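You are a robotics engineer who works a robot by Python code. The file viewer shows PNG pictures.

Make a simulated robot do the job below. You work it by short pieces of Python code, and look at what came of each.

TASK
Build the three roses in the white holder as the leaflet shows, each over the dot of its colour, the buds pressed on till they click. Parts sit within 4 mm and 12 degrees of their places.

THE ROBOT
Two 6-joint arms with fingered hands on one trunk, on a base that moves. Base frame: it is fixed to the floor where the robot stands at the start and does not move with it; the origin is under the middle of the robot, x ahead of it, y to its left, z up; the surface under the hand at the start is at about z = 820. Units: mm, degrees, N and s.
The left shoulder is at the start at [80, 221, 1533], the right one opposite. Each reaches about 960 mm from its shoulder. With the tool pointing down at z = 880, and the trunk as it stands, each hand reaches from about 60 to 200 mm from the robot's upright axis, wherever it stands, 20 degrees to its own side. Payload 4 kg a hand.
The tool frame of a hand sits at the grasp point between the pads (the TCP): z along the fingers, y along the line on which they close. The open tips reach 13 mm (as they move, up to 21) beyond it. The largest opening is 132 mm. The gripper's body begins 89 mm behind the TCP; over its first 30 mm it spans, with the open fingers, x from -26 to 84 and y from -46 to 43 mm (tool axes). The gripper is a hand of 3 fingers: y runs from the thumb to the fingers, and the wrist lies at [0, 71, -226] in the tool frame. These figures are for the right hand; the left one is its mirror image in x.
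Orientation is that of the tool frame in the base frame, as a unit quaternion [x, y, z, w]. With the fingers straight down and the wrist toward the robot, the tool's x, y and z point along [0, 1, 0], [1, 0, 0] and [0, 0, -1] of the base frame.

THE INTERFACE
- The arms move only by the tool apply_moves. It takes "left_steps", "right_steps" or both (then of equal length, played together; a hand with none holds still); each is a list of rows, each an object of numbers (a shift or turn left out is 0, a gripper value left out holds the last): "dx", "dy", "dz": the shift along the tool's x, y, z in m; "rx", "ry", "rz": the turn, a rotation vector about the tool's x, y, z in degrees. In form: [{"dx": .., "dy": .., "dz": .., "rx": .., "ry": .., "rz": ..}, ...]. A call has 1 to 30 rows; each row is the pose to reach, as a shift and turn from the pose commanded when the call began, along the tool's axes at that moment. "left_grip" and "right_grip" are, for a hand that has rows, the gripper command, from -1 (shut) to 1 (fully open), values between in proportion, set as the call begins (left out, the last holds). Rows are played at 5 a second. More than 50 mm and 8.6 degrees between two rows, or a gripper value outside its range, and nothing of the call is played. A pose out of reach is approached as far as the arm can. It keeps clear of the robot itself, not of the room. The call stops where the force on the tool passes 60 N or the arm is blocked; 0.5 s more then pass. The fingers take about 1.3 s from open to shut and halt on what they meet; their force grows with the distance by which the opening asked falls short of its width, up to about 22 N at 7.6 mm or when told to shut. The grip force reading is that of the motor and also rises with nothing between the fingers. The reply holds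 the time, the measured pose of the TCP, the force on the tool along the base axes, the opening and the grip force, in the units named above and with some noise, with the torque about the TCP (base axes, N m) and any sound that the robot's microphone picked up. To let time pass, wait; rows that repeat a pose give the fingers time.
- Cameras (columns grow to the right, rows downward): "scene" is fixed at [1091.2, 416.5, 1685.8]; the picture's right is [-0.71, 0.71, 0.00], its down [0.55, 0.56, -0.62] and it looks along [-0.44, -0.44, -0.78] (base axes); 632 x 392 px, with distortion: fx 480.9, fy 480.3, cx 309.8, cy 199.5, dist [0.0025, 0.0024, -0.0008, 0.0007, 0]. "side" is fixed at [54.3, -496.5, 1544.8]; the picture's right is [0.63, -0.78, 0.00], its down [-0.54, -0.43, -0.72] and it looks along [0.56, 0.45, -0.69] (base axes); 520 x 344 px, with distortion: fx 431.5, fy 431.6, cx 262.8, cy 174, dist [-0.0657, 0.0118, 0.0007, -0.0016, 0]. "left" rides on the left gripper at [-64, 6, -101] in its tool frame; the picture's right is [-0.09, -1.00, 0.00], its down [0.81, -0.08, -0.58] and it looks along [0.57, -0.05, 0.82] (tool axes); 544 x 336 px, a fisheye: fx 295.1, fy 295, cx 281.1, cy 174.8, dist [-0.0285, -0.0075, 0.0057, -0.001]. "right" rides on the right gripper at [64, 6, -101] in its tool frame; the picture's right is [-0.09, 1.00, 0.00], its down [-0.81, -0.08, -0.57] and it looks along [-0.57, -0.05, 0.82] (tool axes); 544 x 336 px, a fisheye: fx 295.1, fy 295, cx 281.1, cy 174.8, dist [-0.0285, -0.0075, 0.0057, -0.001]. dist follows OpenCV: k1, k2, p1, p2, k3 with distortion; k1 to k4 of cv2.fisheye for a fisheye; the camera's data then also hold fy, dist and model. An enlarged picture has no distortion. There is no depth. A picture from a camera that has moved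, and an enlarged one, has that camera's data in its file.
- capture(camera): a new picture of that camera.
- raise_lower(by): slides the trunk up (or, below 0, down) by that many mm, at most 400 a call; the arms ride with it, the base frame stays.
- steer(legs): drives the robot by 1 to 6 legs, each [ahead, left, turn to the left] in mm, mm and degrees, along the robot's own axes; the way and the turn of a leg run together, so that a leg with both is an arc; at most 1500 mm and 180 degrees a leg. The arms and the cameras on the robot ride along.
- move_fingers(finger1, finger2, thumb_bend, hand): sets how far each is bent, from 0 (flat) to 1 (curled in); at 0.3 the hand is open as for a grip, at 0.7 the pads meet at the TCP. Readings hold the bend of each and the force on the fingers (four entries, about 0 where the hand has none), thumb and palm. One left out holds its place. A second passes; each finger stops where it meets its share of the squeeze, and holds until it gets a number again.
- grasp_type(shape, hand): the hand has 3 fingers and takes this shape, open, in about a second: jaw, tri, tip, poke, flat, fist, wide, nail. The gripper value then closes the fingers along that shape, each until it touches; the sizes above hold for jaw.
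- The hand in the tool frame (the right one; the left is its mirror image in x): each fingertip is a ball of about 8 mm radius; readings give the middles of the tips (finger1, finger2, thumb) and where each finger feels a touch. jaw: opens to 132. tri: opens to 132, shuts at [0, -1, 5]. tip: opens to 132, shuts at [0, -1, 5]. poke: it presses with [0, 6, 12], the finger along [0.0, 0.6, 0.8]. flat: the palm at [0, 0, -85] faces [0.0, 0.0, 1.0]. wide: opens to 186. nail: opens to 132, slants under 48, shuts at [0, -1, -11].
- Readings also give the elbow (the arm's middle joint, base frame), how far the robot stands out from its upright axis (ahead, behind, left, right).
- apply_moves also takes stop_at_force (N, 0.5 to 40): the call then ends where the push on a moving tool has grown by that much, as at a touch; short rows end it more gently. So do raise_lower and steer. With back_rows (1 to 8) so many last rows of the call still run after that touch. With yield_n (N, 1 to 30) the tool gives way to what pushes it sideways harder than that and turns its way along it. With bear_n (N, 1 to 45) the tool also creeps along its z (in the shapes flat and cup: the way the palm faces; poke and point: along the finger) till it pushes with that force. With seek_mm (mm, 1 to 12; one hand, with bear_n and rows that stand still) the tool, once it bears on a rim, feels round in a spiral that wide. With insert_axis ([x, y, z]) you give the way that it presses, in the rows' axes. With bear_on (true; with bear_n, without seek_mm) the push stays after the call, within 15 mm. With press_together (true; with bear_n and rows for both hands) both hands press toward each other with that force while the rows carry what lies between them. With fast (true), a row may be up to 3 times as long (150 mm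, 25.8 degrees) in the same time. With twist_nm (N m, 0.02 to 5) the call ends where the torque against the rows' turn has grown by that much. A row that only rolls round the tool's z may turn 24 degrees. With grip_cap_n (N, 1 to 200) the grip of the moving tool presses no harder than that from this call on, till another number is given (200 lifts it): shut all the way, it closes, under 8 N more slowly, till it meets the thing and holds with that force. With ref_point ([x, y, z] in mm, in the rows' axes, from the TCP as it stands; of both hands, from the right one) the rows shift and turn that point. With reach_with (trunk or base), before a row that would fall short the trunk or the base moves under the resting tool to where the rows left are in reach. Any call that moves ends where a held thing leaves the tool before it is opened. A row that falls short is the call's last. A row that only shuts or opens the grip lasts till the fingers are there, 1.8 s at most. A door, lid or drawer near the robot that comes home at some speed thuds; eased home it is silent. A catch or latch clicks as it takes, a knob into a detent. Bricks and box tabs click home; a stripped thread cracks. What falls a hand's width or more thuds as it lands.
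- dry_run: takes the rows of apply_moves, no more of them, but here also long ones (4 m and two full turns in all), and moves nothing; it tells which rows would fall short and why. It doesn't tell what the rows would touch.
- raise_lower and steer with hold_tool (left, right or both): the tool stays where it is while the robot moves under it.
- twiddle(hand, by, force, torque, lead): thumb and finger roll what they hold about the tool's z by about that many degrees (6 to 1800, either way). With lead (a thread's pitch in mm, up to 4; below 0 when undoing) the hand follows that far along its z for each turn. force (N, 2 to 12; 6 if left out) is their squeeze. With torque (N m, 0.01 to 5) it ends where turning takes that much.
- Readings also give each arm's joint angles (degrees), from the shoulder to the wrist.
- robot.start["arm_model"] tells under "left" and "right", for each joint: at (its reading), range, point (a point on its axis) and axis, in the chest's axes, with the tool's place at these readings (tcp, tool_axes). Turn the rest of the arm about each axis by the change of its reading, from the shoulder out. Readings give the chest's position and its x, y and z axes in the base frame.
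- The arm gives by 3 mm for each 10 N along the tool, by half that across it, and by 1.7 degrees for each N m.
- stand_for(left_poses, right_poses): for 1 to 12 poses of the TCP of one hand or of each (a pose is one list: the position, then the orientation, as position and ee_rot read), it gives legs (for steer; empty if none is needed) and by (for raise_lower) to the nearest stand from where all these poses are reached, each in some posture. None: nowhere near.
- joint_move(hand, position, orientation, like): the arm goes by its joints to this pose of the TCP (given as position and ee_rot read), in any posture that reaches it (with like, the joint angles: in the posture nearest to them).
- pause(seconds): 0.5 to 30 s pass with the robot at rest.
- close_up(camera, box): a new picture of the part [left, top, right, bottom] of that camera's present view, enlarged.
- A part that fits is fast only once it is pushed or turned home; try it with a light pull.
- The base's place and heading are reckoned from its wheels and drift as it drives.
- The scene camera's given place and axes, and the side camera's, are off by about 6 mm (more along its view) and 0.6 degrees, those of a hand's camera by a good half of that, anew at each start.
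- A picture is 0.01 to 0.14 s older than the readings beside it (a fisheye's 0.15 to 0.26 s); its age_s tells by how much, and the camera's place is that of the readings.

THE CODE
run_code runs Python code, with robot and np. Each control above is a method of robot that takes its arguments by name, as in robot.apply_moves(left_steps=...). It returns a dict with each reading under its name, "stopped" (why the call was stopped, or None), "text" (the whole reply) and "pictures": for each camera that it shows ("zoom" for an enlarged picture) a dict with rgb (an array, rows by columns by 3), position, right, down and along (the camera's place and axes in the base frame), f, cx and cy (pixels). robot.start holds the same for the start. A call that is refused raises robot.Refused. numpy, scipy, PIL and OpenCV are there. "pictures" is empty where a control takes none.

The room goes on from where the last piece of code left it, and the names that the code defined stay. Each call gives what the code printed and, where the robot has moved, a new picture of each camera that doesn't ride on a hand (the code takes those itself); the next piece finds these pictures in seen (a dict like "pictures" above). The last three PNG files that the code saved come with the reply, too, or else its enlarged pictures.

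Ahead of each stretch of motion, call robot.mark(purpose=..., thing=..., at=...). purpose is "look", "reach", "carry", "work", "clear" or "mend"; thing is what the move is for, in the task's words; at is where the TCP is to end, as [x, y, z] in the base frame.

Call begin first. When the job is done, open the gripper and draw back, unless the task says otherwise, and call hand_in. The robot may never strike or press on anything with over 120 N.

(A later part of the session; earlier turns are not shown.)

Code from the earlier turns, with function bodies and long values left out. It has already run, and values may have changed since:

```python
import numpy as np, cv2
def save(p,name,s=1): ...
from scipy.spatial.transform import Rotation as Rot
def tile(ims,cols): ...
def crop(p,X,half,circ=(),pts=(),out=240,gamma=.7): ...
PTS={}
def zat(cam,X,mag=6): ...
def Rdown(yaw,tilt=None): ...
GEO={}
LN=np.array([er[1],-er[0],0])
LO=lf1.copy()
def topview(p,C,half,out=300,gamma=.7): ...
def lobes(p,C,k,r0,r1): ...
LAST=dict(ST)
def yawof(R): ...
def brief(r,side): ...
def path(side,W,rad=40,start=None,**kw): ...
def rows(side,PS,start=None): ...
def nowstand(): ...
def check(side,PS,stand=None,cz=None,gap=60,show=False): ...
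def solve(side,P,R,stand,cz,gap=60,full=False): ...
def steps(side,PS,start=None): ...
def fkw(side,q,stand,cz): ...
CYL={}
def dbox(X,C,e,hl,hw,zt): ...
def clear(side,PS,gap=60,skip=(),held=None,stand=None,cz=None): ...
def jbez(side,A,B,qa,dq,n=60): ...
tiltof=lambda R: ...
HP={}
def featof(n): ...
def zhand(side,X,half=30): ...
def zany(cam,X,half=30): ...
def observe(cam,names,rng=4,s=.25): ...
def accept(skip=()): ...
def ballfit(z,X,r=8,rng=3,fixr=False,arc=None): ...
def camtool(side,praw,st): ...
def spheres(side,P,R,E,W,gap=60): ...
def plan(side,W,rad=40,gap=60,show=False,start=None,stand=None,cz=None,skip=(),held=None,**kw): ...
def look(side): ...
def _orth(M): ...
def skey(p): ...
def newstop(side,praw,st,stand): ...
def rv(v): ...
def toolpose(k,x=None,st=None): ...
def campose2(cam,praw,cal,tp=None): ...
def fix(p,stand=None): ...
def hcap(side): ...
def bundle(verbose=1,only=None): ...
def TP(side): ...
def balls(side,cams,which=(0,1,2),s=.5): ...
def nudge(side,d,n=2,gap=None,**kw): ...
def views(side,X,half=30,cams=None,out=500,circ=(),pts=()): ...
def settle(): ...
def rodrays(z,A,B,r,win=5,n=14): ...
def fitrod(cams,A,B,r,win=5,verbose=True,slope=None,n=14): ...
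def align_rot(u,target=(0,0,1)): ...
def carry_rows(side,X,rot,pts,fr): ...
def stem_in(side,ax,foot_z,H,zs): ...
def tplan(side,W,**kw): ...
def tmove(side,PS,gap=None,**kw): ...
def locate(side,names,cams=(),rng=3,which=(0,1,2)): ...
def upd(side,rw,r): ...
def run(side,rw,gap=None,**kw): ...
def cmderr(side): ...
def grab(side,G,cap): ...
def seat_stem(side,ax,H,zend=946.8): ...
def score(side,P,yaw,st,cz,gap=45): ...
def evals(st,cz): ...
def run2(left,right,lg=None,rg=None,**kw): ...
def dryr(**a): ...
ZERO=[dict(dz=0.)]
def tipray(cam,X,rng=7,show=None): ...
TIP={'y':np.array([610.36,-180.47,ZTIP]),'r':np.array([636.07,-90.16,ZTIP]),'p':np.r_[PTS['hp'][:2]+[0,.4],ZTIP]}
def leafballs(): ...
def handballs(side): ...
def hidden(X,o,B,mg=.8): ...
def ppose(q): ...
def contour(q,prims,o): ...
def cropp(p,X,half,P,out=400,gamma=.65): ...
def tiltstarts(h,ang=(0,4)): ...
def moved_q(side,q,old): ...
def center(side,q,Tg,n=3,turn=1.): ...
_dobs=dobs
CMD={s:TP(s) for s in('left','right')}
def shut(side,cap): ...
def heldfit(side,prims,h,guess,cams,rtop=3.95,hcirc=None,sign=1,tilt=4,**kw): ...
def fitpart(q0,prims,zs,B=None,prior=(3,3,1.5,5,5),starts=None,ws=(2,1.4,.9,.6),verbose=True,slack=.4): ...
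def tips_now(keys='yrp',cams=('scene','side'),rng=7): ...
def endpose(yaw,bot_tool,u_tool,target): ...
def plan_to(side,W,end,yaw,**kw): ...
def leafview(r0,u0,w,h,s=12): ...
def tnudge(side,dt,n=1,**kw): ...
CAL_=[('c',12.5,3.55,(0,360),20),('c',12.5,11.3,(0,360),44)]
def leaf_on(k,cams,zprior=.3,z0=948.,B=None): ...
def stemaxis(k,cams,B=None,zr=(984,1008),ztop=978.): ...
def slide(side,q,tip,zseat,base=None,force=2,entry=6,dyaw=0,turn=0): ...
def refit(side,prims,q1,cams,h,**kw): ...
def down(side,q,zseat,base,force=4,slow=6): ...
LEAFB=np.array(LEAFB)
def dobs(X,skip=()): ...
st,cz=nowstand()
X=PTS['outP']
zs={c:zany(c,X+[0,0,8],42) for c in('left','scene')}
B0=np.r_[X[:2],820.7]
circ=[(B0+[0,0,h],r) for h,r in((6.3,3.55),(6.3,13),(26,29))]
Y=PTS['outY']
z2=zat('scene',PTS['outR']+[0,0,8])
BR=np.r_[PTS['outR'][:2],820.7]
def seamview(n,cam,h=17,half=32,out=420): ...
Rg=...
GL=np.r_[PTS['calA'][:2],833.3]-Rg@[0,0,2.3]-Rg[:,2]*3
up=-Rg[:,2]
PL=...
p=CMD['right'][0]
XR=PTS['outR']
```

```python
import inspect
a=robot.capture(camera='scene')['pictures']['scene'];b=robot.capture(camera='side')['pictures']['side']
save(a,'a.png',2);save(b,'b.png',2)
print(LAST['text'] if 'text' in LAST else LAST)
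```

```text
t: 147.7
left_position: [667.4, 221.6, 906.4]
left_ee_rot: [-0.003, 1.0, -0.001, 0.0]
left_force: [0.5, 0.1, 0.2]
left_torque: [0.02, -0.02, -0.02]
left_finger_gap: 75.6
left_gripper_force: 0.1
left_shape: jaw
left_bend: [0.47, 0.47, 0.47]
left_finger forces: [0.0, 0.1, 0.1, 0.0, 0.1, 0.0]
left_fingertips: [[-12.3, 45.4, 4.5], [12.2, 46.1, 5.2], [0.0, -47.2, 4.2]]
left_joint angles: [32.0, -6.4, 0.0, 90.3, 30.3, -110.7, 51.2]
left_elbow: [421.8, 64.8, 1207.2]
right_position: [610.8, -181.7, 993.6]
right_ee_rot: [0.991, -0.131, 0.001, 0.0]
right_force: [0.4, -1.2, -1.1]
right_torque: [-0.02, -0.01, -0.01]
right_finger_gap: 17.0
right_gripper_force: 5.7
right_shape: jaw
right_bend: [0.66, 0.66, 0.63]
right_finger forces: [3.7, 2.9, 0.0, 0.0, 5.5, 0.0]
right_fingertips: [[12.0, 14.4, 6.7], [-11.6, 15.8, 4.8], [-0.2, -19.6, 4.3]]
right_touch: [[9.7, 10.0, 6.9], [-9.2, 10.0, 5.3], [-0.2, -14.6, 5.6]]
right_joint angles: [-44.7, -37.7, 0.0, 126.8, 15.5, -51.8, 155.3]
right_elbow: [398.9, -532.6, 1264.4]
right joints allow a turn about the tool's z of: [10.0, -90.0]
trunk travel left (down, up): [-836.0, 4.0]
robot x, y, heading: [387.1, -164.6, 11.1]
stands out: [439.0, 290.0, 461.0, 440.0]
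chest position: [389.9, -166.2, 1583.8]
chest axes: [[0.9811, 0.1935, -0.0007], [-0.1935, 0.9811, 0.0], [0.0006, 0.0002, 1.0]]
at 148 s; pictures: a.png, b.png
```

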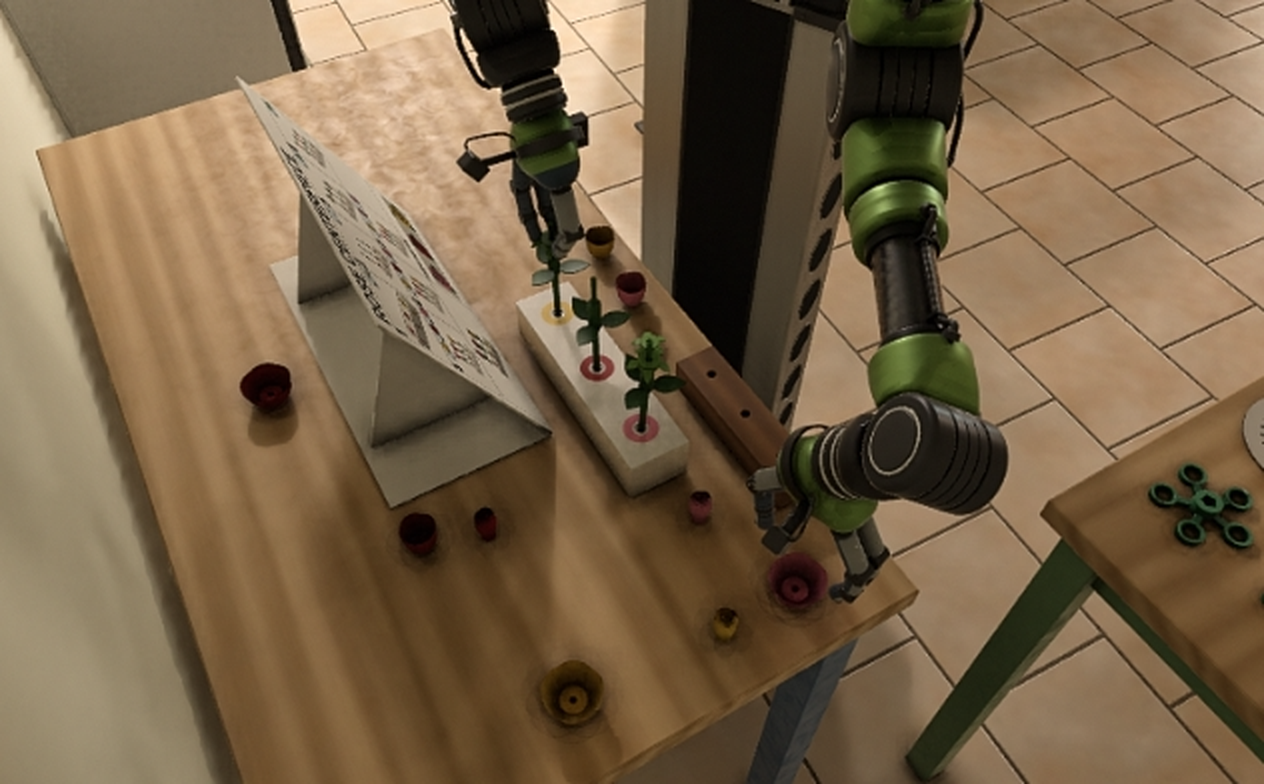

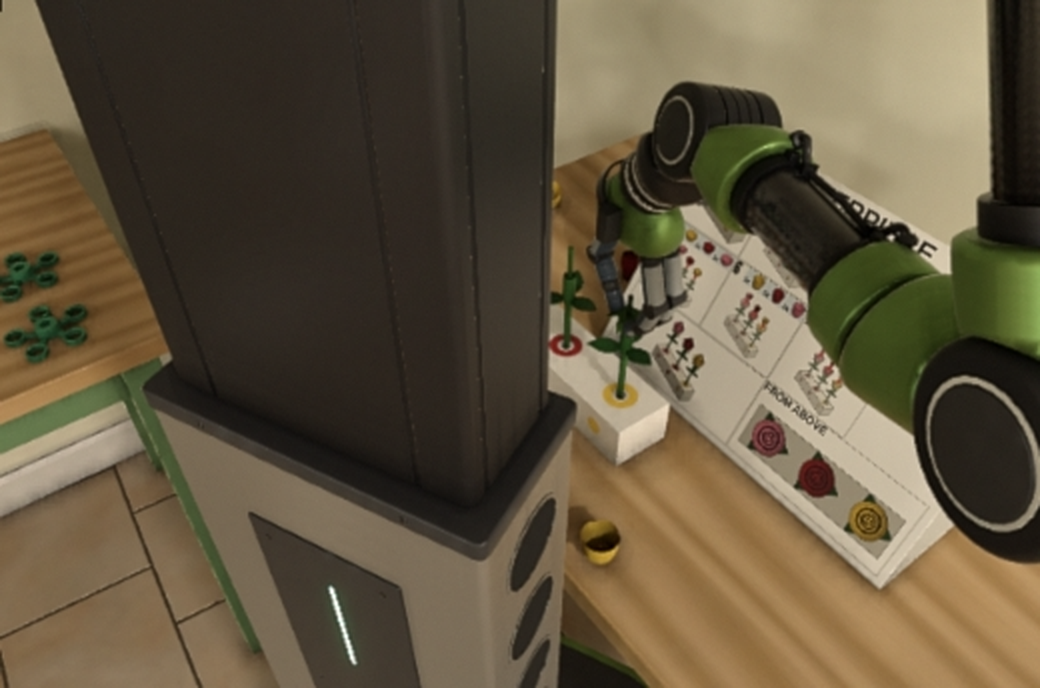

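```python
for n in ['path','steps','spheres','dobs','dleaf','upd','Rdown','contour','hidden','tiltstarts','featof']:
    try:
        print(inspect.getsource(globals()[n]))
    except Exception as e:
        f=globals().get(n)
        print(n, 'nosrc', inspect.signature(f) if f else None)
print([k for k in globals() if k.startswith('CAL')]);print(CAL_)
print(GEO['right']['lo'],GEO['right']['hi'],GEO['left']['lo'],GEO['left']['hi'])
for P,R in PL: print(P.round(1),round(yawof(R),1),round(tiltof(R),1))
print(CMD, GL, Rg)
```

```text
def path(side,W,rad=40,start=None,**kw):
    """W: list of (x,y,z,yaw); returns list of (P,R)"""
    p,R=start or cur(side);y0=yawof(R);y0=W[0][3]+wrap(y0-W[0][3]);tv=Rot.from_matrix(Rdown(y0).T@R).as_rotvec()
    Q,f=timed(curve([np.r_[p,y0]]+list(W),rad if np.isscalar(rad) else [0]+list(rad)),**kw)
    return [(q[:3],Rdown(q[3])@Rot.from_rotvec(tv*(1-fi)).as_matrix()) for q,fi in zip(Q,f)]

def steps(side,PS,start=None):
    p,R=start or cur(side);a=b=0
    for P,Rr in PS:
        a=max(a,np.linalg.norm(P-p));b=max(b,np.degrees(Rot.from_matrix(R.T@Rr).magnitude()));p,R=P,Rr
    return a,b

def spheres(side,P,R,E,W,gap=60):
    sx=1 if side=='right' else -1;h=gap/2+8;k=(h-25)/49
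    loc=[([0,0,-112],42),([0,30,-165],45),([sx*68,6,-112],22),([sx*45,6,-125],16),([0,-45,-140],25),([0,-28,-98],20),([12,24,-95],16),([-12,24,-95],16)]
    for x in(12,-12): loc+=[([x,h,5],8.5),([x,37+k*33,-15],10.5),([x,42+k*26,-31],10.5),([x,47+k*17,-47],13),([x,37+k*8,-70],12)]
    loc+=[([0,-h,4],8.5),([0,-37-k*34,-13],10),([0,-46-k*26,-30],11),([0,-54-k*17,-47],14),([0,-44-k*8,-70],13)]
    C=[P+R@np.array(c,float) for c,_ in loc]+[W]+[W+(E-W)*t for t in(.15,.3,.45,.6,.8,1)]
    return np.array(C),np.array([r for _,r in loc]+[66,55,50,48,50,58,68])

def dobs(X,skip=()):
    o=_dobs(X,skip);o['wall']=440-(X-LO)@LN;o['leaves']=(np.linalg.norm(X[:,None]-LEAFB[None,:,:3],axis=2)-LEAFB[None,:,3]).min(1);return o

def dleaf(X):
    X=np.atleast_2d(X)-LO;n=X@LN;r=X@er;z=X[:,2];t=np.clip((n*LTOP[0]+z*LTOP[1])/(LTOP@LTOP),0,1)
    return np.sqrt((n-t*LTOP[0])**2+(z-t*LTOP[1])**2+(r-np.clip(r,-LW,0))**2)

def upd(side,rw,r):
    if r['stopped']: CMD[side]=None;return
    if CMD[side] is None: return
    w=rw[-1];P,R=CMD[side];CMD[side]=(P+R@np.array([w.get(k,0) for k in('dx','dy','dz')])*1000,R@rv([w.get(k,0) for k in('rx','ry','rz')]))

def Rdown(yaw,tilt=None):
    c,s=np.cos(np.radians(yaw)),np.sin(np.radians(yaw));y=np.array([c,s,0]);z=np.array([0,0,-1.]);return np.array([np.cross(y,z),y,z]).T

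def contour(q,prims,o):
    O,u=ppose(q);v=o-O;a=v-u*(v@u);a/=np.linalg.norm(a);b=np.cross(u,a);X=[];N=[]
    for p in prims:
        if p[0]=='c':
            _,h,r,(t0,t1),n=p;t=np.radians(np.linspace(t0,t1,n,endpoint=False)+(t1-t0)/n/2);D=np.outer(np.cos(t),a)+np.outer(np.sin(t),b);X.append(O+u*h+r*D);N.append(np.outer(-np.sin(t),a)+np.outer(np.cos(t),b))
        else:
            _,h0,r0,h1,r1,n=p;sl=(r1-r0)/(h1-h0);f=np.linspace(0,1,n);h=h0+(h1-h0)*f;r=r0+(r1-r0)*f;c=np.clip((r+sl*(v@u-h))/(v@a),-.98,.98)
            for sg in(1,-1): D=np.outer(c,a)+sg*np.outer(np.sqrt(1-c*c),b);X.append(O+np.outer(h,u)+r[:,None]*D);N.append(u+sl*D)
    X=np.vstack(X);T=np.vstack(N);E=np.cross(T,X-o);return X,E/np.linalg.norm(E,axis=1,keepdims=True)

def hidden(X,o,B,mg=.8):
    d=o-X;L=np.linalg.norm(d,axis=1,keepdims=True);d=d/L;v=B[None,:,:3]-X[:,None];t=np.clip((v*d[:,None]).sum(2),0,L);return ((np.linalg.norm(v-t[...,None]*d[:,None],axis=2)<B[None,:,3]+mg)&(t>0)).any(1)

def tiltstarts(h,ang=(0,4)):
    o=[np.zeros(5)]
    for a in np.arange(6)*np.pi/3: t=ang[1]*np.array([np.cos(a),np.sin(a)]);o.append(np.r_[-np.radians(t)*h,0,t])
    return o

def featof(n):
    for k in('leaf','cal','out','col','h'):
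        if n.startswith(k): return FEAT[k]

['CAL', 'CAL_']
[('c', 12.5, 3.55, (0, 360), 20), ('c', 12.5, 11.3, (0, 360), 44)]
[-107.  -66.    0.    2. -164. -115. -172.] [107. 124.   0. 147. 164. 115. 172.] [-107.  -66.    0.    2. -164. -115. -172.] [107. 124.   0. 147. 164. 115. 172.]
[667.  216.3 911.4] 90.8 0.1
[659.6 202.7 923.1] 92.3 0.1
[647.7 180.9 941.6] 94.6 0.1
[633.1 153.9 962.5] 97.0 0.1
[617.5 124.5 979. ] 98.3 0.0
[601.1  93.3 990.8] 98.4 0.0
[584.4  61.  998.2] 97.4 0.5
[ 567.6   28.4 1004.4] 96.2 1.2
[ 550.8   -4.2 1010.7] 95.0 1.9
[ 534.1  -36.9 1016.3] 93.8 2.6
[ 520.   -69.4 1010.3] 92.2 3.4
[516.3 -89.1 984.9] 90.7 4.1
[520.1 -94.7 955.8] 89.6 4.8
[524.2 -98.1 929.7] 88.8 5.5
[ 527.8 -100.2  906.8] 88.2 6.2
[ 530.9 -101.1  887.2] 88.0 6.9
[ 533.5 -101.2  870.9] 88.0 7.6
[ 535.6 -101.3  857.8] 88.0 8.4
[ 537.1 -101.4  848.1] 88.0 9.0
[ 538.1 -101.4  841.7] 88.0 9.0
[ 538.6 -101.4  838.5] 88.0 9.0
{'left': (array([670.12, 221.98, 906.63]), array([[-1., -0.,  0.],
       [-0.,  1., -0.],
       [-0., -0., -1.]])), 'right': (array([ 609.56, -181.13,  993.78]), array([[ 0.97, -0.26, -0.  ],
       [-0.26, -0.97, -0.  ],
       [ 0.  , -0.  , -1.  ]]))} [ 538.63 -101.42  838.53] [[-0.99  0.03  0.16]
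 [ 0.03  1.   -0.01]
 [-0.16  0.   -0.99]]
at 148 s; pictures: none, as the robot has not moved
```

```python
st,cz=nowstand();oR=PTS['outR']
for (x,y,z) in [(611,-181,1060),(680,-235,1130),(780,-290,1145),(850,-330,1140),(oR[0],oR[1],1130),(oR[0],oR[1],1060),(oR[0],oR[1],1000),(oR[0],oR[1],950),(oR[0],oR[1],905),(oR[0],oR[1],870),(oR[0],oR[1],846)]:
    s=''
    for yaw in(-130,-115,-105,-95,-85,-75,-65,-55,-45,-35,-25):
        o=solve('right',(x,y,z),Rdown(yaw),st,cz+3,76)
        s+=' %4d:'%yaw+('   --  ' if o is None else '%3.0f/%3.0f'%(o[1],o[2]))
    print('%4.0f %4.0f %4.0f'%(x,y,z),s)
print(solve('right',(oR[0],oR[1],846),Rdown(-35),st,cz+3,76))
print(solve('right',(oR[0],oR[1],1130),Rdown(-100),st,cz+3,76))
```

```text
611 -181 1060  -130:  9/152 -115: -1/156 -105:  9/154  -95:  9/152  -85: 10/146  -75: 11/140  -65: 12/136  -55: 13/132  -45: 11/129  -35:  4/128  -25: -2/128
 680 -235 1130  -130: -1/117 -115: -0/127 -105:  0/124  -95:  2/117  -85:  3/111  -75:  4/105  -65: -2/100  -55: -8/ 97  -45:-14/ 94  -35:-20/ 93  -25:-25/ 92
 780 -290 1145  -130:  6/ 48 -115:  8/ 52 -105:  8/ 50  -95:  2/ 48  -85: -4/ 47  -75: -9/ 47  -65:-15/ 47  -55:-21/ 47  -45:-26/ 47  -35:-32/ 47  -25:-37/ 48
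 850 -330 1140  -130: 16/ 44 -115: 10/ 48 -105:  5/ 52  -95: -1/ 56  -85: -7/ 52  -75:-12/ 48  -65:-18/ 46  -55:-24/ 44  -45:-29/ 43  -35:-34/ 43  -25:-39/ 43
 899 -356 1130  -130: 18/ 72 -115: 11/ 81 -105:  5/ 88  -95: -1/ 94  -85: -6/ 87  -75:-12/ 80  -65:-18/ 74  -55:-23/ 69  -45:-28/ 66  -35:-33/ 63  -25:-37/ 61
 899 -356 1060  -130: 29/ 57 -115: 20/ 69 -105: 14/ 78  -95:  8/ 80  -85:  2/ 70  -75: -4/ 61  -65:-10/ 52  -55:-15/ 45  -45:-20/ 39  -35:-24/ 35  -25:-27/ 32
 899 -356 1000  -130: 37/ 62 -115: 28/ 63 -105: 21/ 63  -95: 15/ 63  -85:  9/ 63  -75:  3/ 63  -65: -2/ 59  -55: -7/ 52  -45:-11/ 47  -35:-15/ 43  -25:-18/ 40
 899 -356  950  -130: 44/ 42 -115: 34/ 47 -105: 28/ 50  -95: 22/ 50  -85: 16/ 53  -75: 10/ 54  -65:  5/ 48  -55:  0/ 42  -45: -4/ 38  -35: -7/ 34  -25:-10/ 32
 899 -356  905  -130: 50/  5 -115: 40/ 13 -105: 34/ 18  -95: 28/ 20  -85: 22/ 23  -75: 16/ 29  -65: 11/ 35  -55:  7/ 37  -45:  3/ 39  -35:  0/ 42  -25: -2/ 44
 899 -356  870  -130: 55/-21 -115: 45/ -8 -105: 39/ -6  -95: 32/ -3  -85: 27/  3  -75: 22/ 11  -65: 17/ 18  -55: 13/ 21  -45: 10/ 24  -35:  7/ 27  -25:  5/ 30
 899 -356  846  -130: 58/-31 -115: 48/-22 -105: 42/-22  -95: 36/-16  -85: 30/ -7  -75: 26/  2  -65: 21/  7  -55: 17/ 11  -45: 14/ 16  -35: 12/ 20  -25: 10/ 24
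(array([  15.06,   17.23,    0.  ,   50.65,   19.85, -103.01,   29.43]), np.float64(11.987401030840815), np.float64(20.201206872618073))
(array([  20.07,    5.17,    0.  ,  115.8 ,   44.11, -112.78,  111.92]), np.float64(2.2245767714610167), np.float64(92.0886255569592))
at 148 s; pictures: none, as the robot has not moved
```

```python
hcap('left');X=PTS['outP']+[0,0,10]
ims=views('left',X,40,('left','scene'),out=560)
z=zany('left',X,45);ims.append(topview(z,np.r_[PTS['outP'][:2],847.5],36,560))
z2=zany('scene',X,45);ims.append(topview(z2,np.r_[PTS['outP'][:2],847.5],36,560))
save(tile(ims,2),'a.png')
```

```text
at 148 s; pictures: a.png
```

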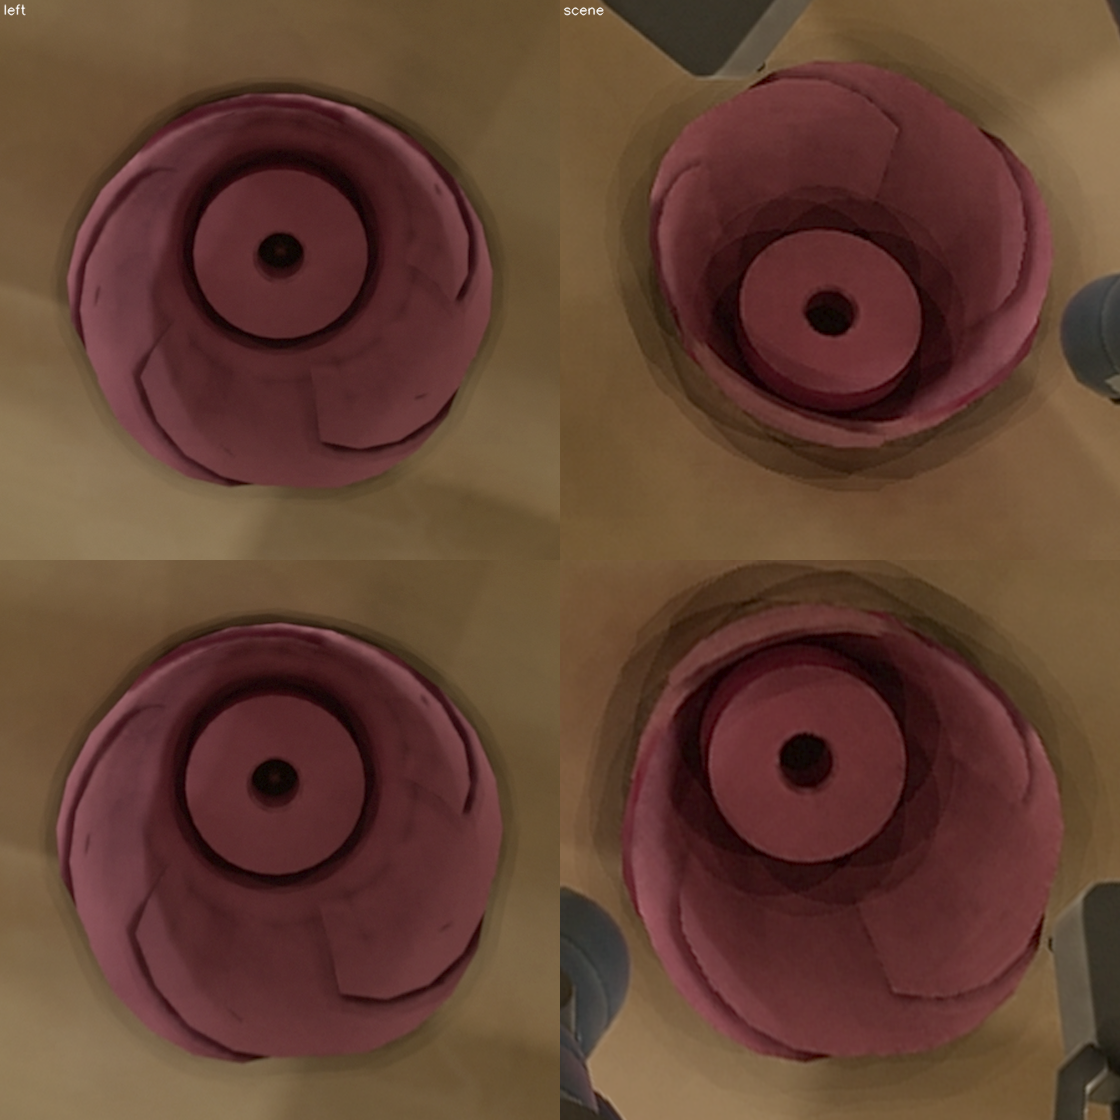

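```python
def lean(PS,angs,head):
    """tilt the tool's z toward the heading 'head' by angs (deg) per row"""
    ax=np.array([np.sin(np.radians(head)),-np.cos(np.radians(head)),0.])
    return [(P,Rot.from_rotvec(ax*np.radians(a)).as_matrix()@R) for (P,R),a in zip(PS,angs)]
def report(side,PS,gap,skip=(),held=None,show=False):
    check(side,PS,gap=gap,show=show);print('   clear',clear(side,PS,gap,skip,held),'steps %.0f %.1f'%steps(side,PS,CMD[side]))
print(lean([(0,Rdown(0))],[10],0)[0][1][:,2])
report('left',PL,34,skip=('calA',),show=True)
p=CMD['right'][0]
PR=path('right',[(p[0],p[1],1066,-105),(720,-262,1138,-108),(oR[0]-8,oR[1]+4,1140,-100),(oR[0],oR[1],1000,-68),(oR[0],oR[1],905,-38)],rad=[30,60,60,30,0],start=CMD['right'])
z=np.array([P[2] for P,R in PR]);x=np.array([P[0] for P,R in PR])
ang=12*np.clip((x-620)/100,0,1)*np.clip((z-905)/130,0,1)
PR=lean(PR,ang,0);report('right',PR,76,skip=('ry','ry_'),show=True)
```

```text
[ 0.17  0.   -0.98]
[667. 216. 911.] 91 [  31.   -7.    0.   92.   31. -111.   53.] 4 267
[660. 203. 923.] 92 [  30.  -10.    0.   97.   32. -111.   56.] 4 259
[648. 181. 942.] 95 [  29.  -14.    0.  104.   34. -112.   61.] 3 249
[633. 154. 963.] 97 [  27.  -19.    0.  111.   36. -111.   67.] 4 239
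[617. 125. 979.] 98 [  23.  -24.    0.  117.   38. -109.   71.] 6 231
[601.  93. 991.] 98 [  19.  -29.    0.  122.   39. -106.   76.] 9 226
[584.  61. 998.] 97 [  12.  -34.    0.  126.   39. -101.   79.] 14 222
[ 568.   28. 1004.] 96 [  2. -39.   0. 129.  40. -94.  84.] 18 222
[ 551.   -4. 1011.] 95 [-12. -43.   0. 132.  40. -84.  93.] 15 227
[ 534.  -37. 1016.] 94 [-31. -45.   0. 133.  37. -72. 106.] 14 236
[ 520.  -69. 1010.] 92 [-50. -44.   0. 132.  31. -61. 122.] 15 239
[516. -89. 985.] 91 [-59. -42.   0. 127.  28. -54. 127.] 20 226
[520. -95. 956.] 90 [-60. -40.   0. 121.  29. -51. 125.] 26 207
[524. -98. 930.] 89 [-60. -38.   0. 116.  31. -48. 121.] 28 190
[ 528. -100.  907.] 88 [-60. -37.   0. 111.  32. -45. 118.] 29 176
[ 531. -101.  887.] 88 [-61. -35.   0. 107.  34. -42. 116.] 31 165
[ 534. -101.  871.] 88 [-61. -34.   0. 104.  35. -39. 114.] 32 157
[ 536. -101.  858.] 88 [-61. -33.   0. 101.  36. -37. 112.] 33 152
[ 537. -101.  848.] 88 [-61. -33.   0.  99.  36. -35. 110.] 33 149
[ 538. -101.  842.] 88 [-61. -32.   0.  97.  37. -35. 109.] 34 147
[ 539. -101.  839.] 88 [-61. -32.   0.  96.  38. -34. 108.] 34 145
left rows 21 joint margin 3@2 leaflet 145@20 max dq 20 end q [-61. -32.   0.  96.  38. -34. 108.]
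   clear [('leaves', (6, 20)), ('rack', (12, 20)), ('inP', (14, 20)), ('rr', (19, 20))] steps 37 2.4
[ 610. -181. 1002.] -105 [-43. -38.   0. 128.  16. -54. 154.] 18 127
[ 610. -181. 1022.] -105 [-43. -38.   0. 132.  16. -57. 155.] 15 136
[ 612. -183. 1053.] -105 [-42. -38.   0. 137.  16. -62. 156.] 10 150
[ 634. -199. 1082.] -106 [-33. -38.   0. 142.  19. -68. 148.] 5 147
[ 663. -220. 1101.] -106 [-23. -38.   0. 144.  23. -72. 138.] 3 128
[ 693. -242. 1119.] -107 [-12. -36.   0. 147.  27. -76. 129.] 0 107
[ 726. -263. 1132.] -107 [ -2. -33.   0. 147.  32. -82. 120.] 0 81
[ 762. -284. 1138.] -106 [  7. -26.   0. 144.  36. -90. 115.] 3 53
[ 798. -303. 1139.] -104 [ 13. -19.   0. 140.  39. -96. 112.] 7 40
[ 835. -322. 1139.] -102 [  17.  -12.    0.  134.   42. -101.  109.] 13 41
[ 871. -342. 1135.] -100 [  20.   -6.    0.  128.   43. -104.  105.] 11 66
[ 892. -353. 1108.] -93 [  21.   -3.    0.  120.   44. -106.   96.] 9 79
[ 895. -354. 1076.] -85 [  21.   -3.    0.  115.   43. -107.   86.] 8 62
[ 897. -355. 1043.] -78 [  20.   -2.    0.  109.   41. -107.   77.] 8 48
[ 898. -356. 1010.] -71 [  20.   -0.    0.  101.   38. -109.   69.] 6 47
[ 899. -356.  983.] -63 [  19.    3.    0.   94.   35. -111.   62.] 4 40
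[ 899. -356.  960.] -56 [  18.    5.    0.   87.   32. -113.   55.] 2 32
[ 899. -356.  941.] -50 [  17.    7.    0.   81.   29. -114.   49.] 1 32
[ 899. -356.  926.] -45 [  16.    9.    0.   76.   27. -114.   44.] 1 36
[ 899. -356.  915.] -41 [  16.   11.    0.   72.   25. -114.   40.] 1 41
[ 899. -356.  908.] -39 [  16.   12.    0.   69.   23. -114.   38.] 1 42
[ 899. -356.  905.] -38 [  15.   12.    0.   68.   23. -114.   37.] 1 41
right rows 22 joint margin 0@6 leaflet 32@16 max dq 11 end q [  15.   12.    0.   68.   23. -114.   37.]
   clear [('rr', (24, 0)), ('leaves', (26, 0)), ('leaflet', (32, 17)), ('outR', (41, 21))] steps 41 7.9
at 148 s; pictures: none, as the robot has not moved
```

```python
from scipy.spatial.transform import Slerp
def retime(side,PS,w,n,start=None):
    """resample a path to n rows; w: time weight of each old row"""
    S=[start or CMD[side]]+list(PS);t=np.r_[0,np.cumsum(w)];ti=np.arange(1,n+1)/n*t[-1];ti[-1]=t[-1]
    Pm=np.array([p for p,_ in S]);sl=Slerp(t,Rot.from_matrix(np.array([r for _,r in S])))
    return [(np.array([np.interp(x,t,Pm[:,k]) for k in range(3)]),sl(x).as_matrix()) for x in ti]
w=np.ones(21);w[6:12]=[1.1,1.3,1.55,1.8,1.8,1.3]
PL2=retime('left',PL,w,24);report('left',PL2,34,skip=('calA',))
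p=CMD['right'][0]
PR=path('right',[(p[0],p[1],1052,-105),(770,-290,1132,-108),(oR[0]-12,oR[1]+6,1132,-102),(oR[0],oR[1],1000,-78),(oR[0],oR[1],880,-41)],rad=[20,50,60,30,0],start=CMD['right'])
z=np.array([P[2] for P,R in PR]);x=np.array([P[0] for P,R in PR])
ang=10*np.clip((x-700)/100,0,1)*np.clip((z-885)/120,0,1)
PR=lean(PR,ang,0);report('right',PR,76,skip=('ry','ry_'),show=True)
print(clear('right',PR[2:],76))
rl=rows('left',PL2,start=CMD['left']);rr=ZERO+rows('right',PR,start=CMD['right']);print(len(rl),len(rr),ZERO)
dryr(left_steps=rl);dryr(right_steps=rr)
```

```text
left rows 24 joint margin 3@2 leaflet 145@23 max dq 11 end q [-61. -32.   0.  96.  38. -34. 108.]
   clear [('leaves', (6, 23)), ('rack', (12, 23)), ('inP', (14, 23)), ('rr', (19, 23))] steps 37 2.4
[ 610. -181. 1002.] -105 [-43. -38.   0. 128.  17. -54. 154.] 18 126
[ 610. -181. 1021.] -105 [-43. -38.   0. 132.  16. -57. 155.] 15 136
[ 614. -184. 1050.] -105 [-41. -38.   0. 136.  16. -62. 154.] 11 146
[ 642. -203. 1068.] -106 [-28. -36.   0. 139.  23. -70. 143.] 8 129
[ 673. -224. 1084.] -106 [-16. -33.   0. 140.  29. -79. 134.] 7 110
[ 704. -245. 1099.] -107 [ -6. -29.   0. 141.  32. -87. 129.] 6 87
[ 735. -266. 1115.] -107 [  2. -26.   0. 141.  35. -91. 124.] 6 64
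[ 768. -287. 1126.] -107 [  8. -22.   0. 140.  37. -94. 119.] 7 40
[ 803. -307. 1132.] -106 [ 13. -18.   0. 138.  39. -97. 114.] 9 33
[ 839. -325. 1132.] -104 [  17.  -11.    0.  132.   41. -101.  111.] 14 37
[ 874. -343. 1122.] -101 [  20.   -5.    0.  125.   43. -103.  106.] 12 62
[ 891. -352. 1089.] -94 [  21.   -3.    0.  117.   43. -104.   96.] 11 73
[ 895. -354. 1049.] -87 [  21.   -3.    0.  110.   42. -104.   86.] 11 57
[ 898. -356. 1009.] -80 [  20.   -2.    0.  103.   40. -103.   76.] 12 46
[ 899. -356.  981.] -72 [  20.    1.    0.   96.   38. -106.   68.] 9 42
[ 899. -356.  957.] -65 [  19.    3.    0.   89.   35. -108.   61.] 7 34
[ 899. -356.  934.] -58 [  18.    6.    0.   82.   32. -109.   55.] 6 35
[ 899. -356.  916.] -52 [  17.    8.    0.   76.   29. -109.   49.] 6 42
[ 899. -356.  901.] -47 [  17.   10.    0.   70.   27. -109.   44.] 6 36
[ 899. -356.  890.] -44 [  16.   12.    0.   66.   25. -109.   41.] 6 32
[ 899. -356.  883.] -42 [  16.   13.    0.   63.   24. -109.   38.] 6 30
[ 899. -356.  880.] -41 [  16.   13.    0.   62.   24. -109.   37.] 6 29
right rows 22 joint margin 6@18 leaflet 29@21 max dq 13 end q [  16.   13.    0.   62.   24. -109.   37.]
   clear [('outR', (19, 21)), ('rr', (24, 0)), ('leaves', (25, 0)), ('leaflet', (29, 21))] steps 40 7.6
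[('outR', (19, 19)), ('leaflet', (29, 19)), ('ry', (39, 0)), ('rr', (45, 0))]
24 23 [{'dz': 0.0}]
dry: left hand would fall short: row 6, 7, 8, 9, 10, 11, 12, 13, 14, 15, 16, 17, 18, 19, 20, 21, 22, 23, 24 (row 6: the arm would meet the robot's body; short by 35.0 mm and 0.0 degrees; another posture of the arm reaches the last pose; with reach_with the robot looks for a place from which the rows are in reach)
dry: every row is in reach
at 148 s; pictures: scene, side
```

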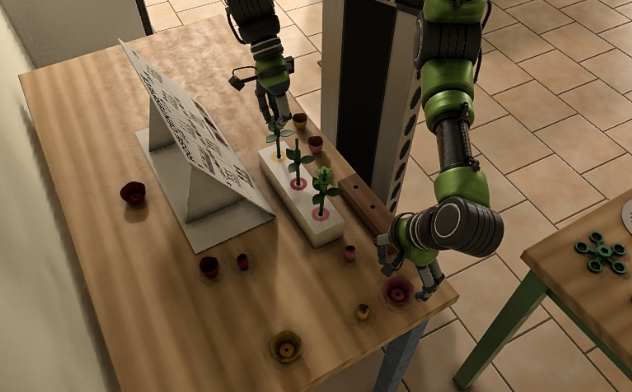

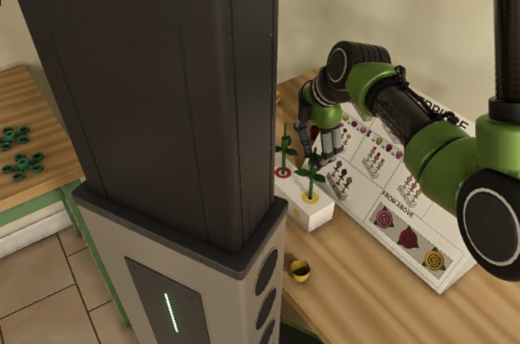

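```python
def dry(side,PS,pre=[]):
    rw=pre+rows(side,PS,start=CMD[side]);t=robot.dry_run(**{side+'_steps':rw})['text'].split('\n')[0];print('dry:',t[:260]);return 'every row' in t
up=-Rg[:,2]
def mkPL(W,rad):
    A=GL+up*150
    PS=path('left',list(W)+[(*A,89),(*(GL+up*60),88),(*GL,88)],rad,start=CMD['left'])
    v=Rot.from_matrix(Rdown(88).T@Rg).as_rotvec();n=len(PS)
    return [(P,R@Rot.from_rotvec(v*np.clip((i+1-n*.35)/(n*.45),0,1)).as_matrix()) for i,(P,R) in enumerate(PS)]
for W in([(672,120,1010,104),(655,20,1055,104),(560,-80,1050,95)],[(660,120,1010,104),(630,10,1055,104),(550,-85,1045,95)],[(655,120,1000,104),(610,10,1045,104),(540,-85,1035,95)]):
    PS=mkPL(W,45);report('left',PS,34,skip=('calA',));dry('left',PS)
```

```text
left rows 19 joint margin 4@1 leaflet 145@18 max dq 15 end q [-61. -32.   0.  96.  38. -34. 108.]
   clear [('leaves', (6, 18)), ('rack', (12, 18)), ('inP', (14, 18)), ('rp', (18, 6))] steps 41 3.9
dry: every row is in reach
left rows 19 joint margin 4@1 leaflet 145@18 max dq 16 end q [-61. -32.   0.  96.  38. -34. 108.]
   clear [('leaves', (6, 18)), ('rack', (12, 18)), ('inP', (14, 18)), ('rr', (19, 18))] steps 41 3.8
dry: every row is in reach
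left rows 19 joint margin 4@1 leaflet 145@18 max dq 17 end q [-61. -32.   0.  96.  38. -34. 108.]
   clear [('leaves', (6, 18)), ('rack', (12, 18)), ('inP', (14, 18)), ('rr', (19, 18))] steps 40 4.3
dry: every row is in reach
at 148 s; pictures: scene, side
```

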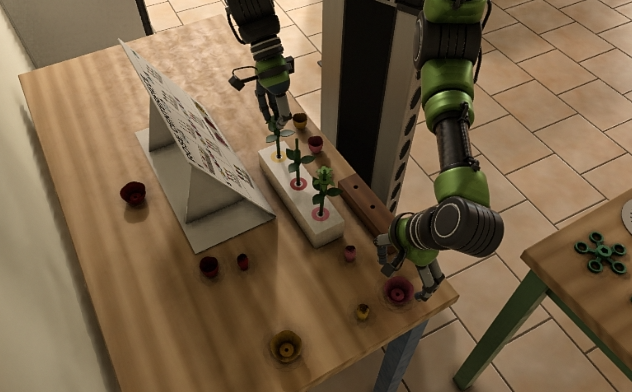

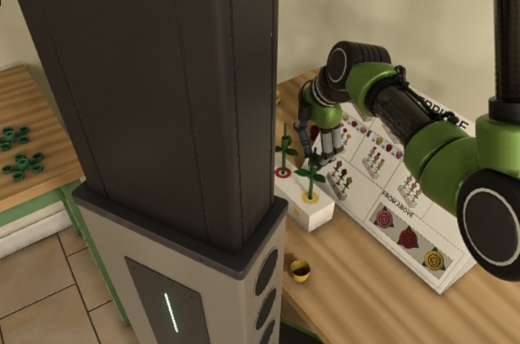

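```python
PS=mkPL([(660,120,1010,104),(630,10,1058,104),(550,-85,1045,95)],45)
w=np.ones(len(PS));w[6:11]=[1.2,1.5,1.6,1.5,1.2];PL2=retime('left',PS,w,23);report('left',PL2,34,skip=('calA',));print(clear('left',PL2[:14],50))
rl=rows('left',PL2,start=CMD['left'])
t=robot.dry_run(left_steps=rl,right_steps=rr)['text'].split('\n')[0];print(t)
if 'every row' in t:
    robot.mark(purpose='reach',thing='last calyx (left hand); right hand lets go and heads for the red outer petals',at=[float(v) for v in GL])
    r=run2(rl,rr,34,76);settle()
    ims=locate('left',['calA','hr','hy'],cams=('left',))
    save(tile(ims,3),'a.png');save(tile([HP['left']['rgb']]+views('left',PTS['calA'],40,('left','scene'),out=440),3),'b.png')
```

```text
left rows 23 joint margin 4@1 leaflet 145@22 max dq 12 end q [-61. -32.   0.  96.  38. -34. 108.]
   clear [('leaves', (6, 22)), ('rack', (12, 22)), ('inP', (14, 22)), ('rr', (19, 22))] steps 37 3.2
[('rp', (16, 7)), ('rp_', (29, 6)), ('rr', (40, 11)), ('outP', (45, 0))]
every row is in reach
left t 152.6 stop: None | p [535.9 -98.6 836. ] yaw 88.0 tilt 8.83 F [0.9, -1.1, 0.7] gap 33.1 grip 0.0 ff [0.0, 0.0, 0.1, 0.1, 0.0, 0.0] q [-62.1, -32.2, 0.0, 95.9, 37.9, -32.9, 109.1] cz 1583.4
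   > left joints allow a turn about the tool's z of: [320.0, -10.0]
   > right joints allow a turn about the tool's z of: [130.0, -210.0]
right t 152.6 stop: None | p [ 899.7 -355.2  879.7] yaw -40.7 tilt 0.26 F [-1.2, -0.1, -0.2] gap 76.4 grip 0.0 ff [0.0, 0.1, 0.1, 0.0, 0.1, 0.0] q [15.7, 12.8, 0.0, 63.1, 23.5, -108.3, 36.9] cz 1583.4
   > left joints allow a turn about the tool's z of: [320.0, -10.0]
   > right joints allow a turn about the tool's z of: [130.0, -210.0]
   calA [-0.01  1.13] r 3.54 e 0.01 
left 0 off [ 1.23 -0.78 -0.46] e 0.04
left 1 off [-0.52  0.17  0.35] e 0.05
left 2 off [-0.15  0.29  0.19] e 0.07
  resid ball0 left [-0.68 -1.37]
true [ 536.8  -100.29  836.98] yaw 87.93 tilt 8.76 x [-0.   -0.   -0.    0.02 -1.01  0.03]
at 153 s; pictures: scene, side, a.png, b.png
```

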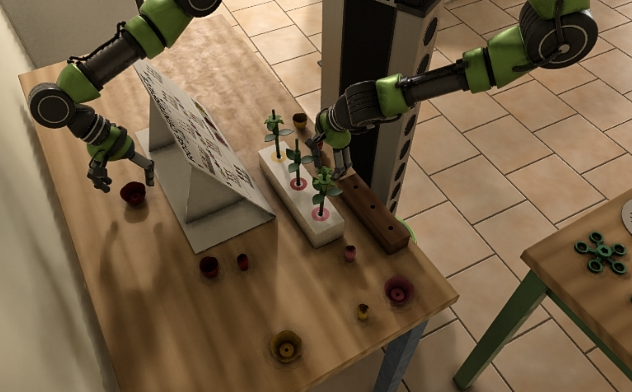

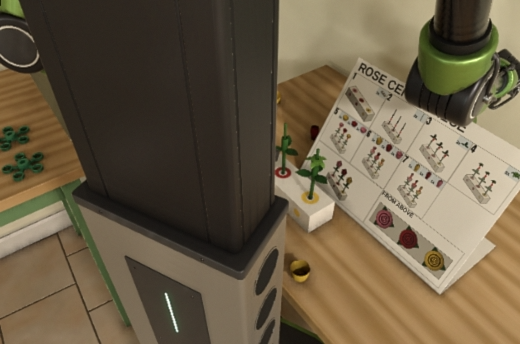

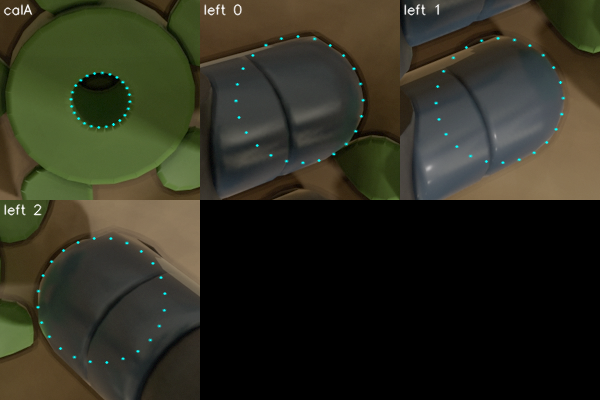

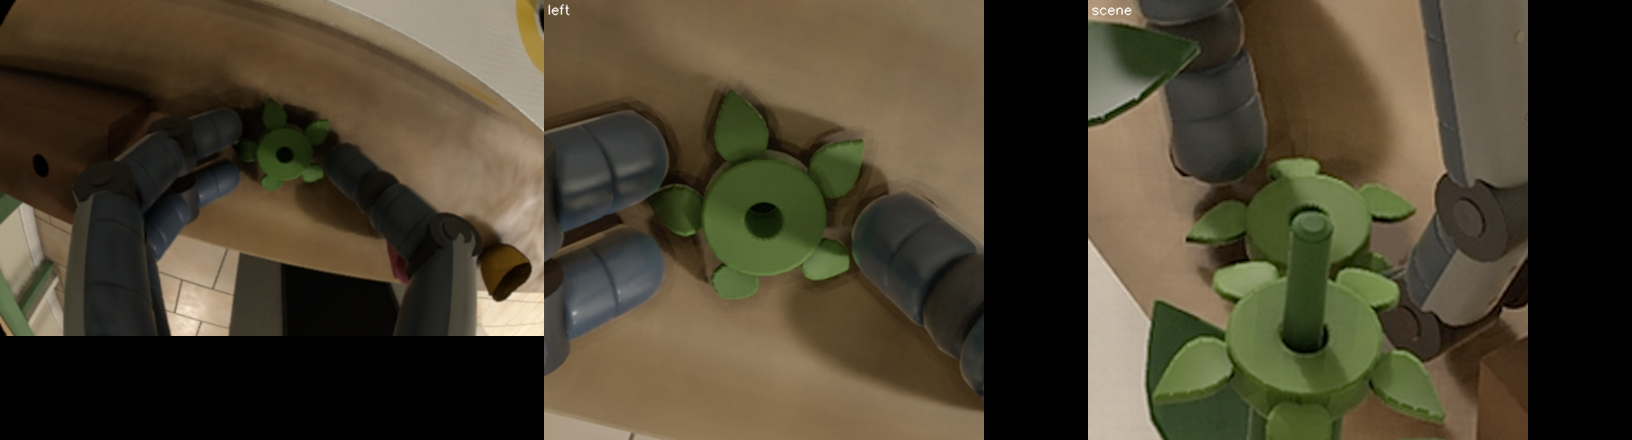

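```python
P,R=TP('left');G=np.array([539.1,-100.6,835.8]);d=R.T@(G-P);print(d, R.T@(PTS['calA']-P))
robot.mark(purpose='reach',thing='last calyx',at=[float(v) for v in G])
tnudge('left',d,1)
shut('left',6);settle();brief(LAST|{'stopped':None},'left')
ims=locate('left',[],cams=('left',))
q,im=heldfit('left',CAL_,12.5,(0,-2,2.5),('left',),rtop=3.55)
P,R=TP('left');print('top in tool',R.T@(q[:3]+ppose(q)[1]*12.5-P),'axis in tool',R.T@ppose(q)[1])
save(tile(im+views('left',PTS['calA'],40,('left','scene'),out=440),3),'b.png')
```

```text
[-2.1  -0.23  1.51] [-2.09 -1.06  4.12]
left t 153.7 stop: None | p [ 536.7 -101.1  836.2] yaw 88.2 tilt 8.61 F [-0.7, -0.1, 2.9] gap 33.5 grip 0.1 ff [0.1, 2.4, 0.1, 0.0, 0.0, 0.1] q [-61.7, -32.0, 0.0, 95.7, 38.1, -33.2, 108.6] cz 1583.5
   > left_touch: [-, [15.9, 23.7, 14.7], -]
   > left joints allow a turn about the tool's z of: [320.0, -10.0]
left t 154.9 stop: None | p [ 537.8 -100.7  837.8] yaw 88.0 tilt 8.60 F [0.0, 2.1, 7.4] gap 18.5 grip 3.4 ff [0.2, 7.7, 0.0, 0.1, 1.3, 0.1] q [-61.6, -31.9, 0.0, 95.9, 37.9, -33.5, 108.8] cz 1583.5
   > left_mean force: [-0.14, 1.19, 3.23]
   > left_touch: [-, [15.3, 14.5, 13.5], [1.0, -15.2, 7.6]]
   > right_mean force: [0.28, -0.18, 0.04]
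   > left joints allow a turn about the tool's z of: [320.0, -10.0]
[[-12.4, 15.6, 4.6], [11.4, 15.7, 6.6], [0.7, -20.6, 4.3]]
left t 155.4 stop: None | p [ 537.5 -101.   836.2] yaw 88.0 tilt 8.61 F [-0.1, 0.8, 3.5] gap 19.0 grip 6.1 ff [2.7, 5.0, 0.0, 0.0, 4.8, 0.1] q [-61.7, -31.8, 0.0, 95.6, 38.1, -33.3, 108.7] cz 1583.4
   > left_mean force: [-0.4, 1.14, 3.46]
   > left_touch: [[-9.4, 10.0, 7.2], [11.4, 12.1, 8.1], [1.6, -14.9, 7.0]]
   > right_mean force: [0.05, 0.22, -0.07]
left 0 off [ 0.81 -0.16 -0.4 ] e 0.03
left 1 off [ 0.64 -0.31 -0.45] e 0.21
left 2 off [ 0.56  0.49 -0.22] e 0.17
true [ 538.25 -101.1   837.12] yaw 87.98 tilt 8.68 x [ 0. -0. -0.  0.  0.  0.]
  top in tool [-0.95 -0.97  2.64]
part [ 539.82 -101.8   822.54    0.33   -1.44] hand-cam slack [0.   0.01 0.03] score 63 {'left': (61, 0.06)}
top in tool [-1.34 -0.95  2.32] axis in tool [-0.16 -0.03 -0.99]
at 155 s; pictures: scene, side, b.png
```

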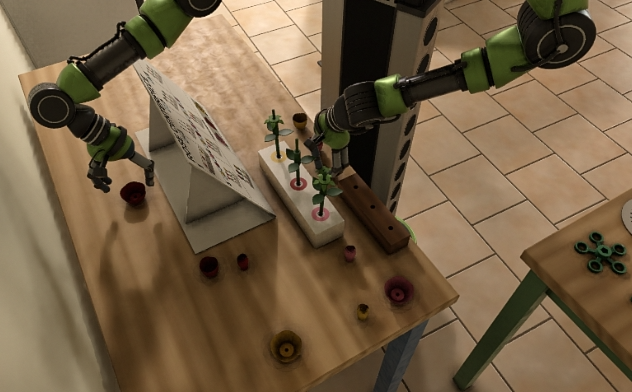

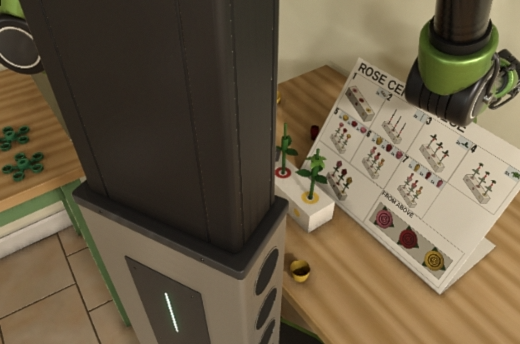

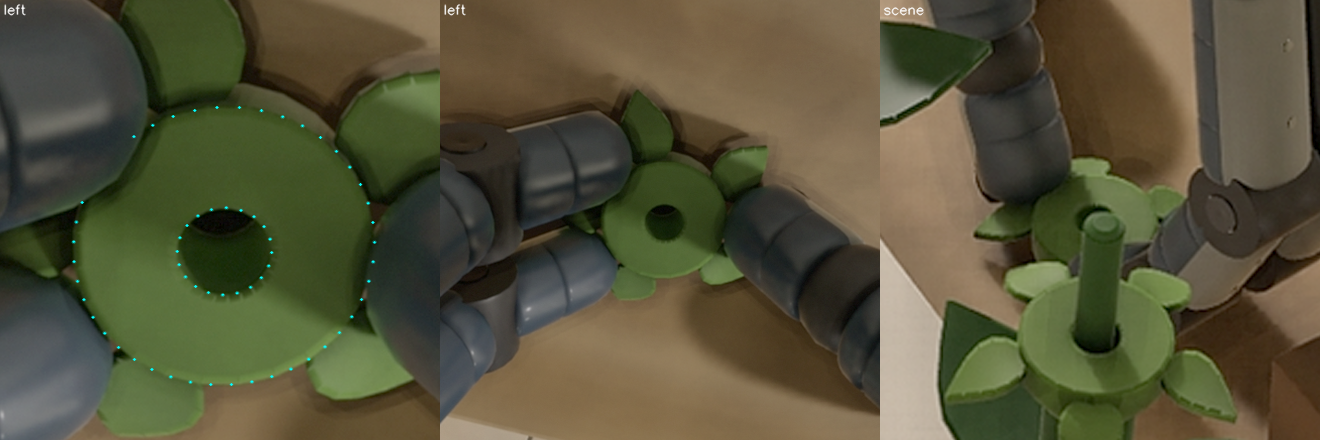

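```python
ims=tips_now('yrp');print({k:(TIP[k]-PTS['h'+k])[:2] for k in 'yrp'})
save(tile(ims,3),'a.png')
print(lobes(zany('left',q[:3],40),q[:3]+[0,0,9],5,14,21))
P,R=TP('left');O,u=ppose(q);bt=R.T@(O-P);ut=R.T@u;print(bt,ut)
CYL.pop('calA',None);cmderr('left')
end=endpose(108,bt,ut,TIP['r']+[0,0,7]);print(end[0],tiltof(end[1]),yawof(end[1]))
```

```text
y [('scene', array([ 0.54, -5.53]), np.float64(0.83), 0.07), ('side', array([ 0.31, -5.69]), np.float64(1.0), 0.12)]
r [('scene', array([ 0.32, -0.89]), np.float64(0.9), 0.1), ('side', array([ 0.43, -0.63]), np.float64(1.0), 0.17)]
p [('scene', array([ 6.66, -4.45]), np.float64(0.48), 0.26)]
{'y': array([ 0.43, -5.61]), 'r': array([ 0.38, -0.76]), 'p': array([0.4, 0.5])}
(np.float64(14.618749326193443), np.float64(0.11881751473064327))
[ 0.63 -0.63 14.66] [-0.16 -0.03 -0.99]
true-cmd [-2.68  0.63 -0.24] [-0.05  0.32 -0.02]
[ 634.58  -89.94 1035.06] 9.180939685235 107.88189571468543
at 155 s; pictures: a.png
```

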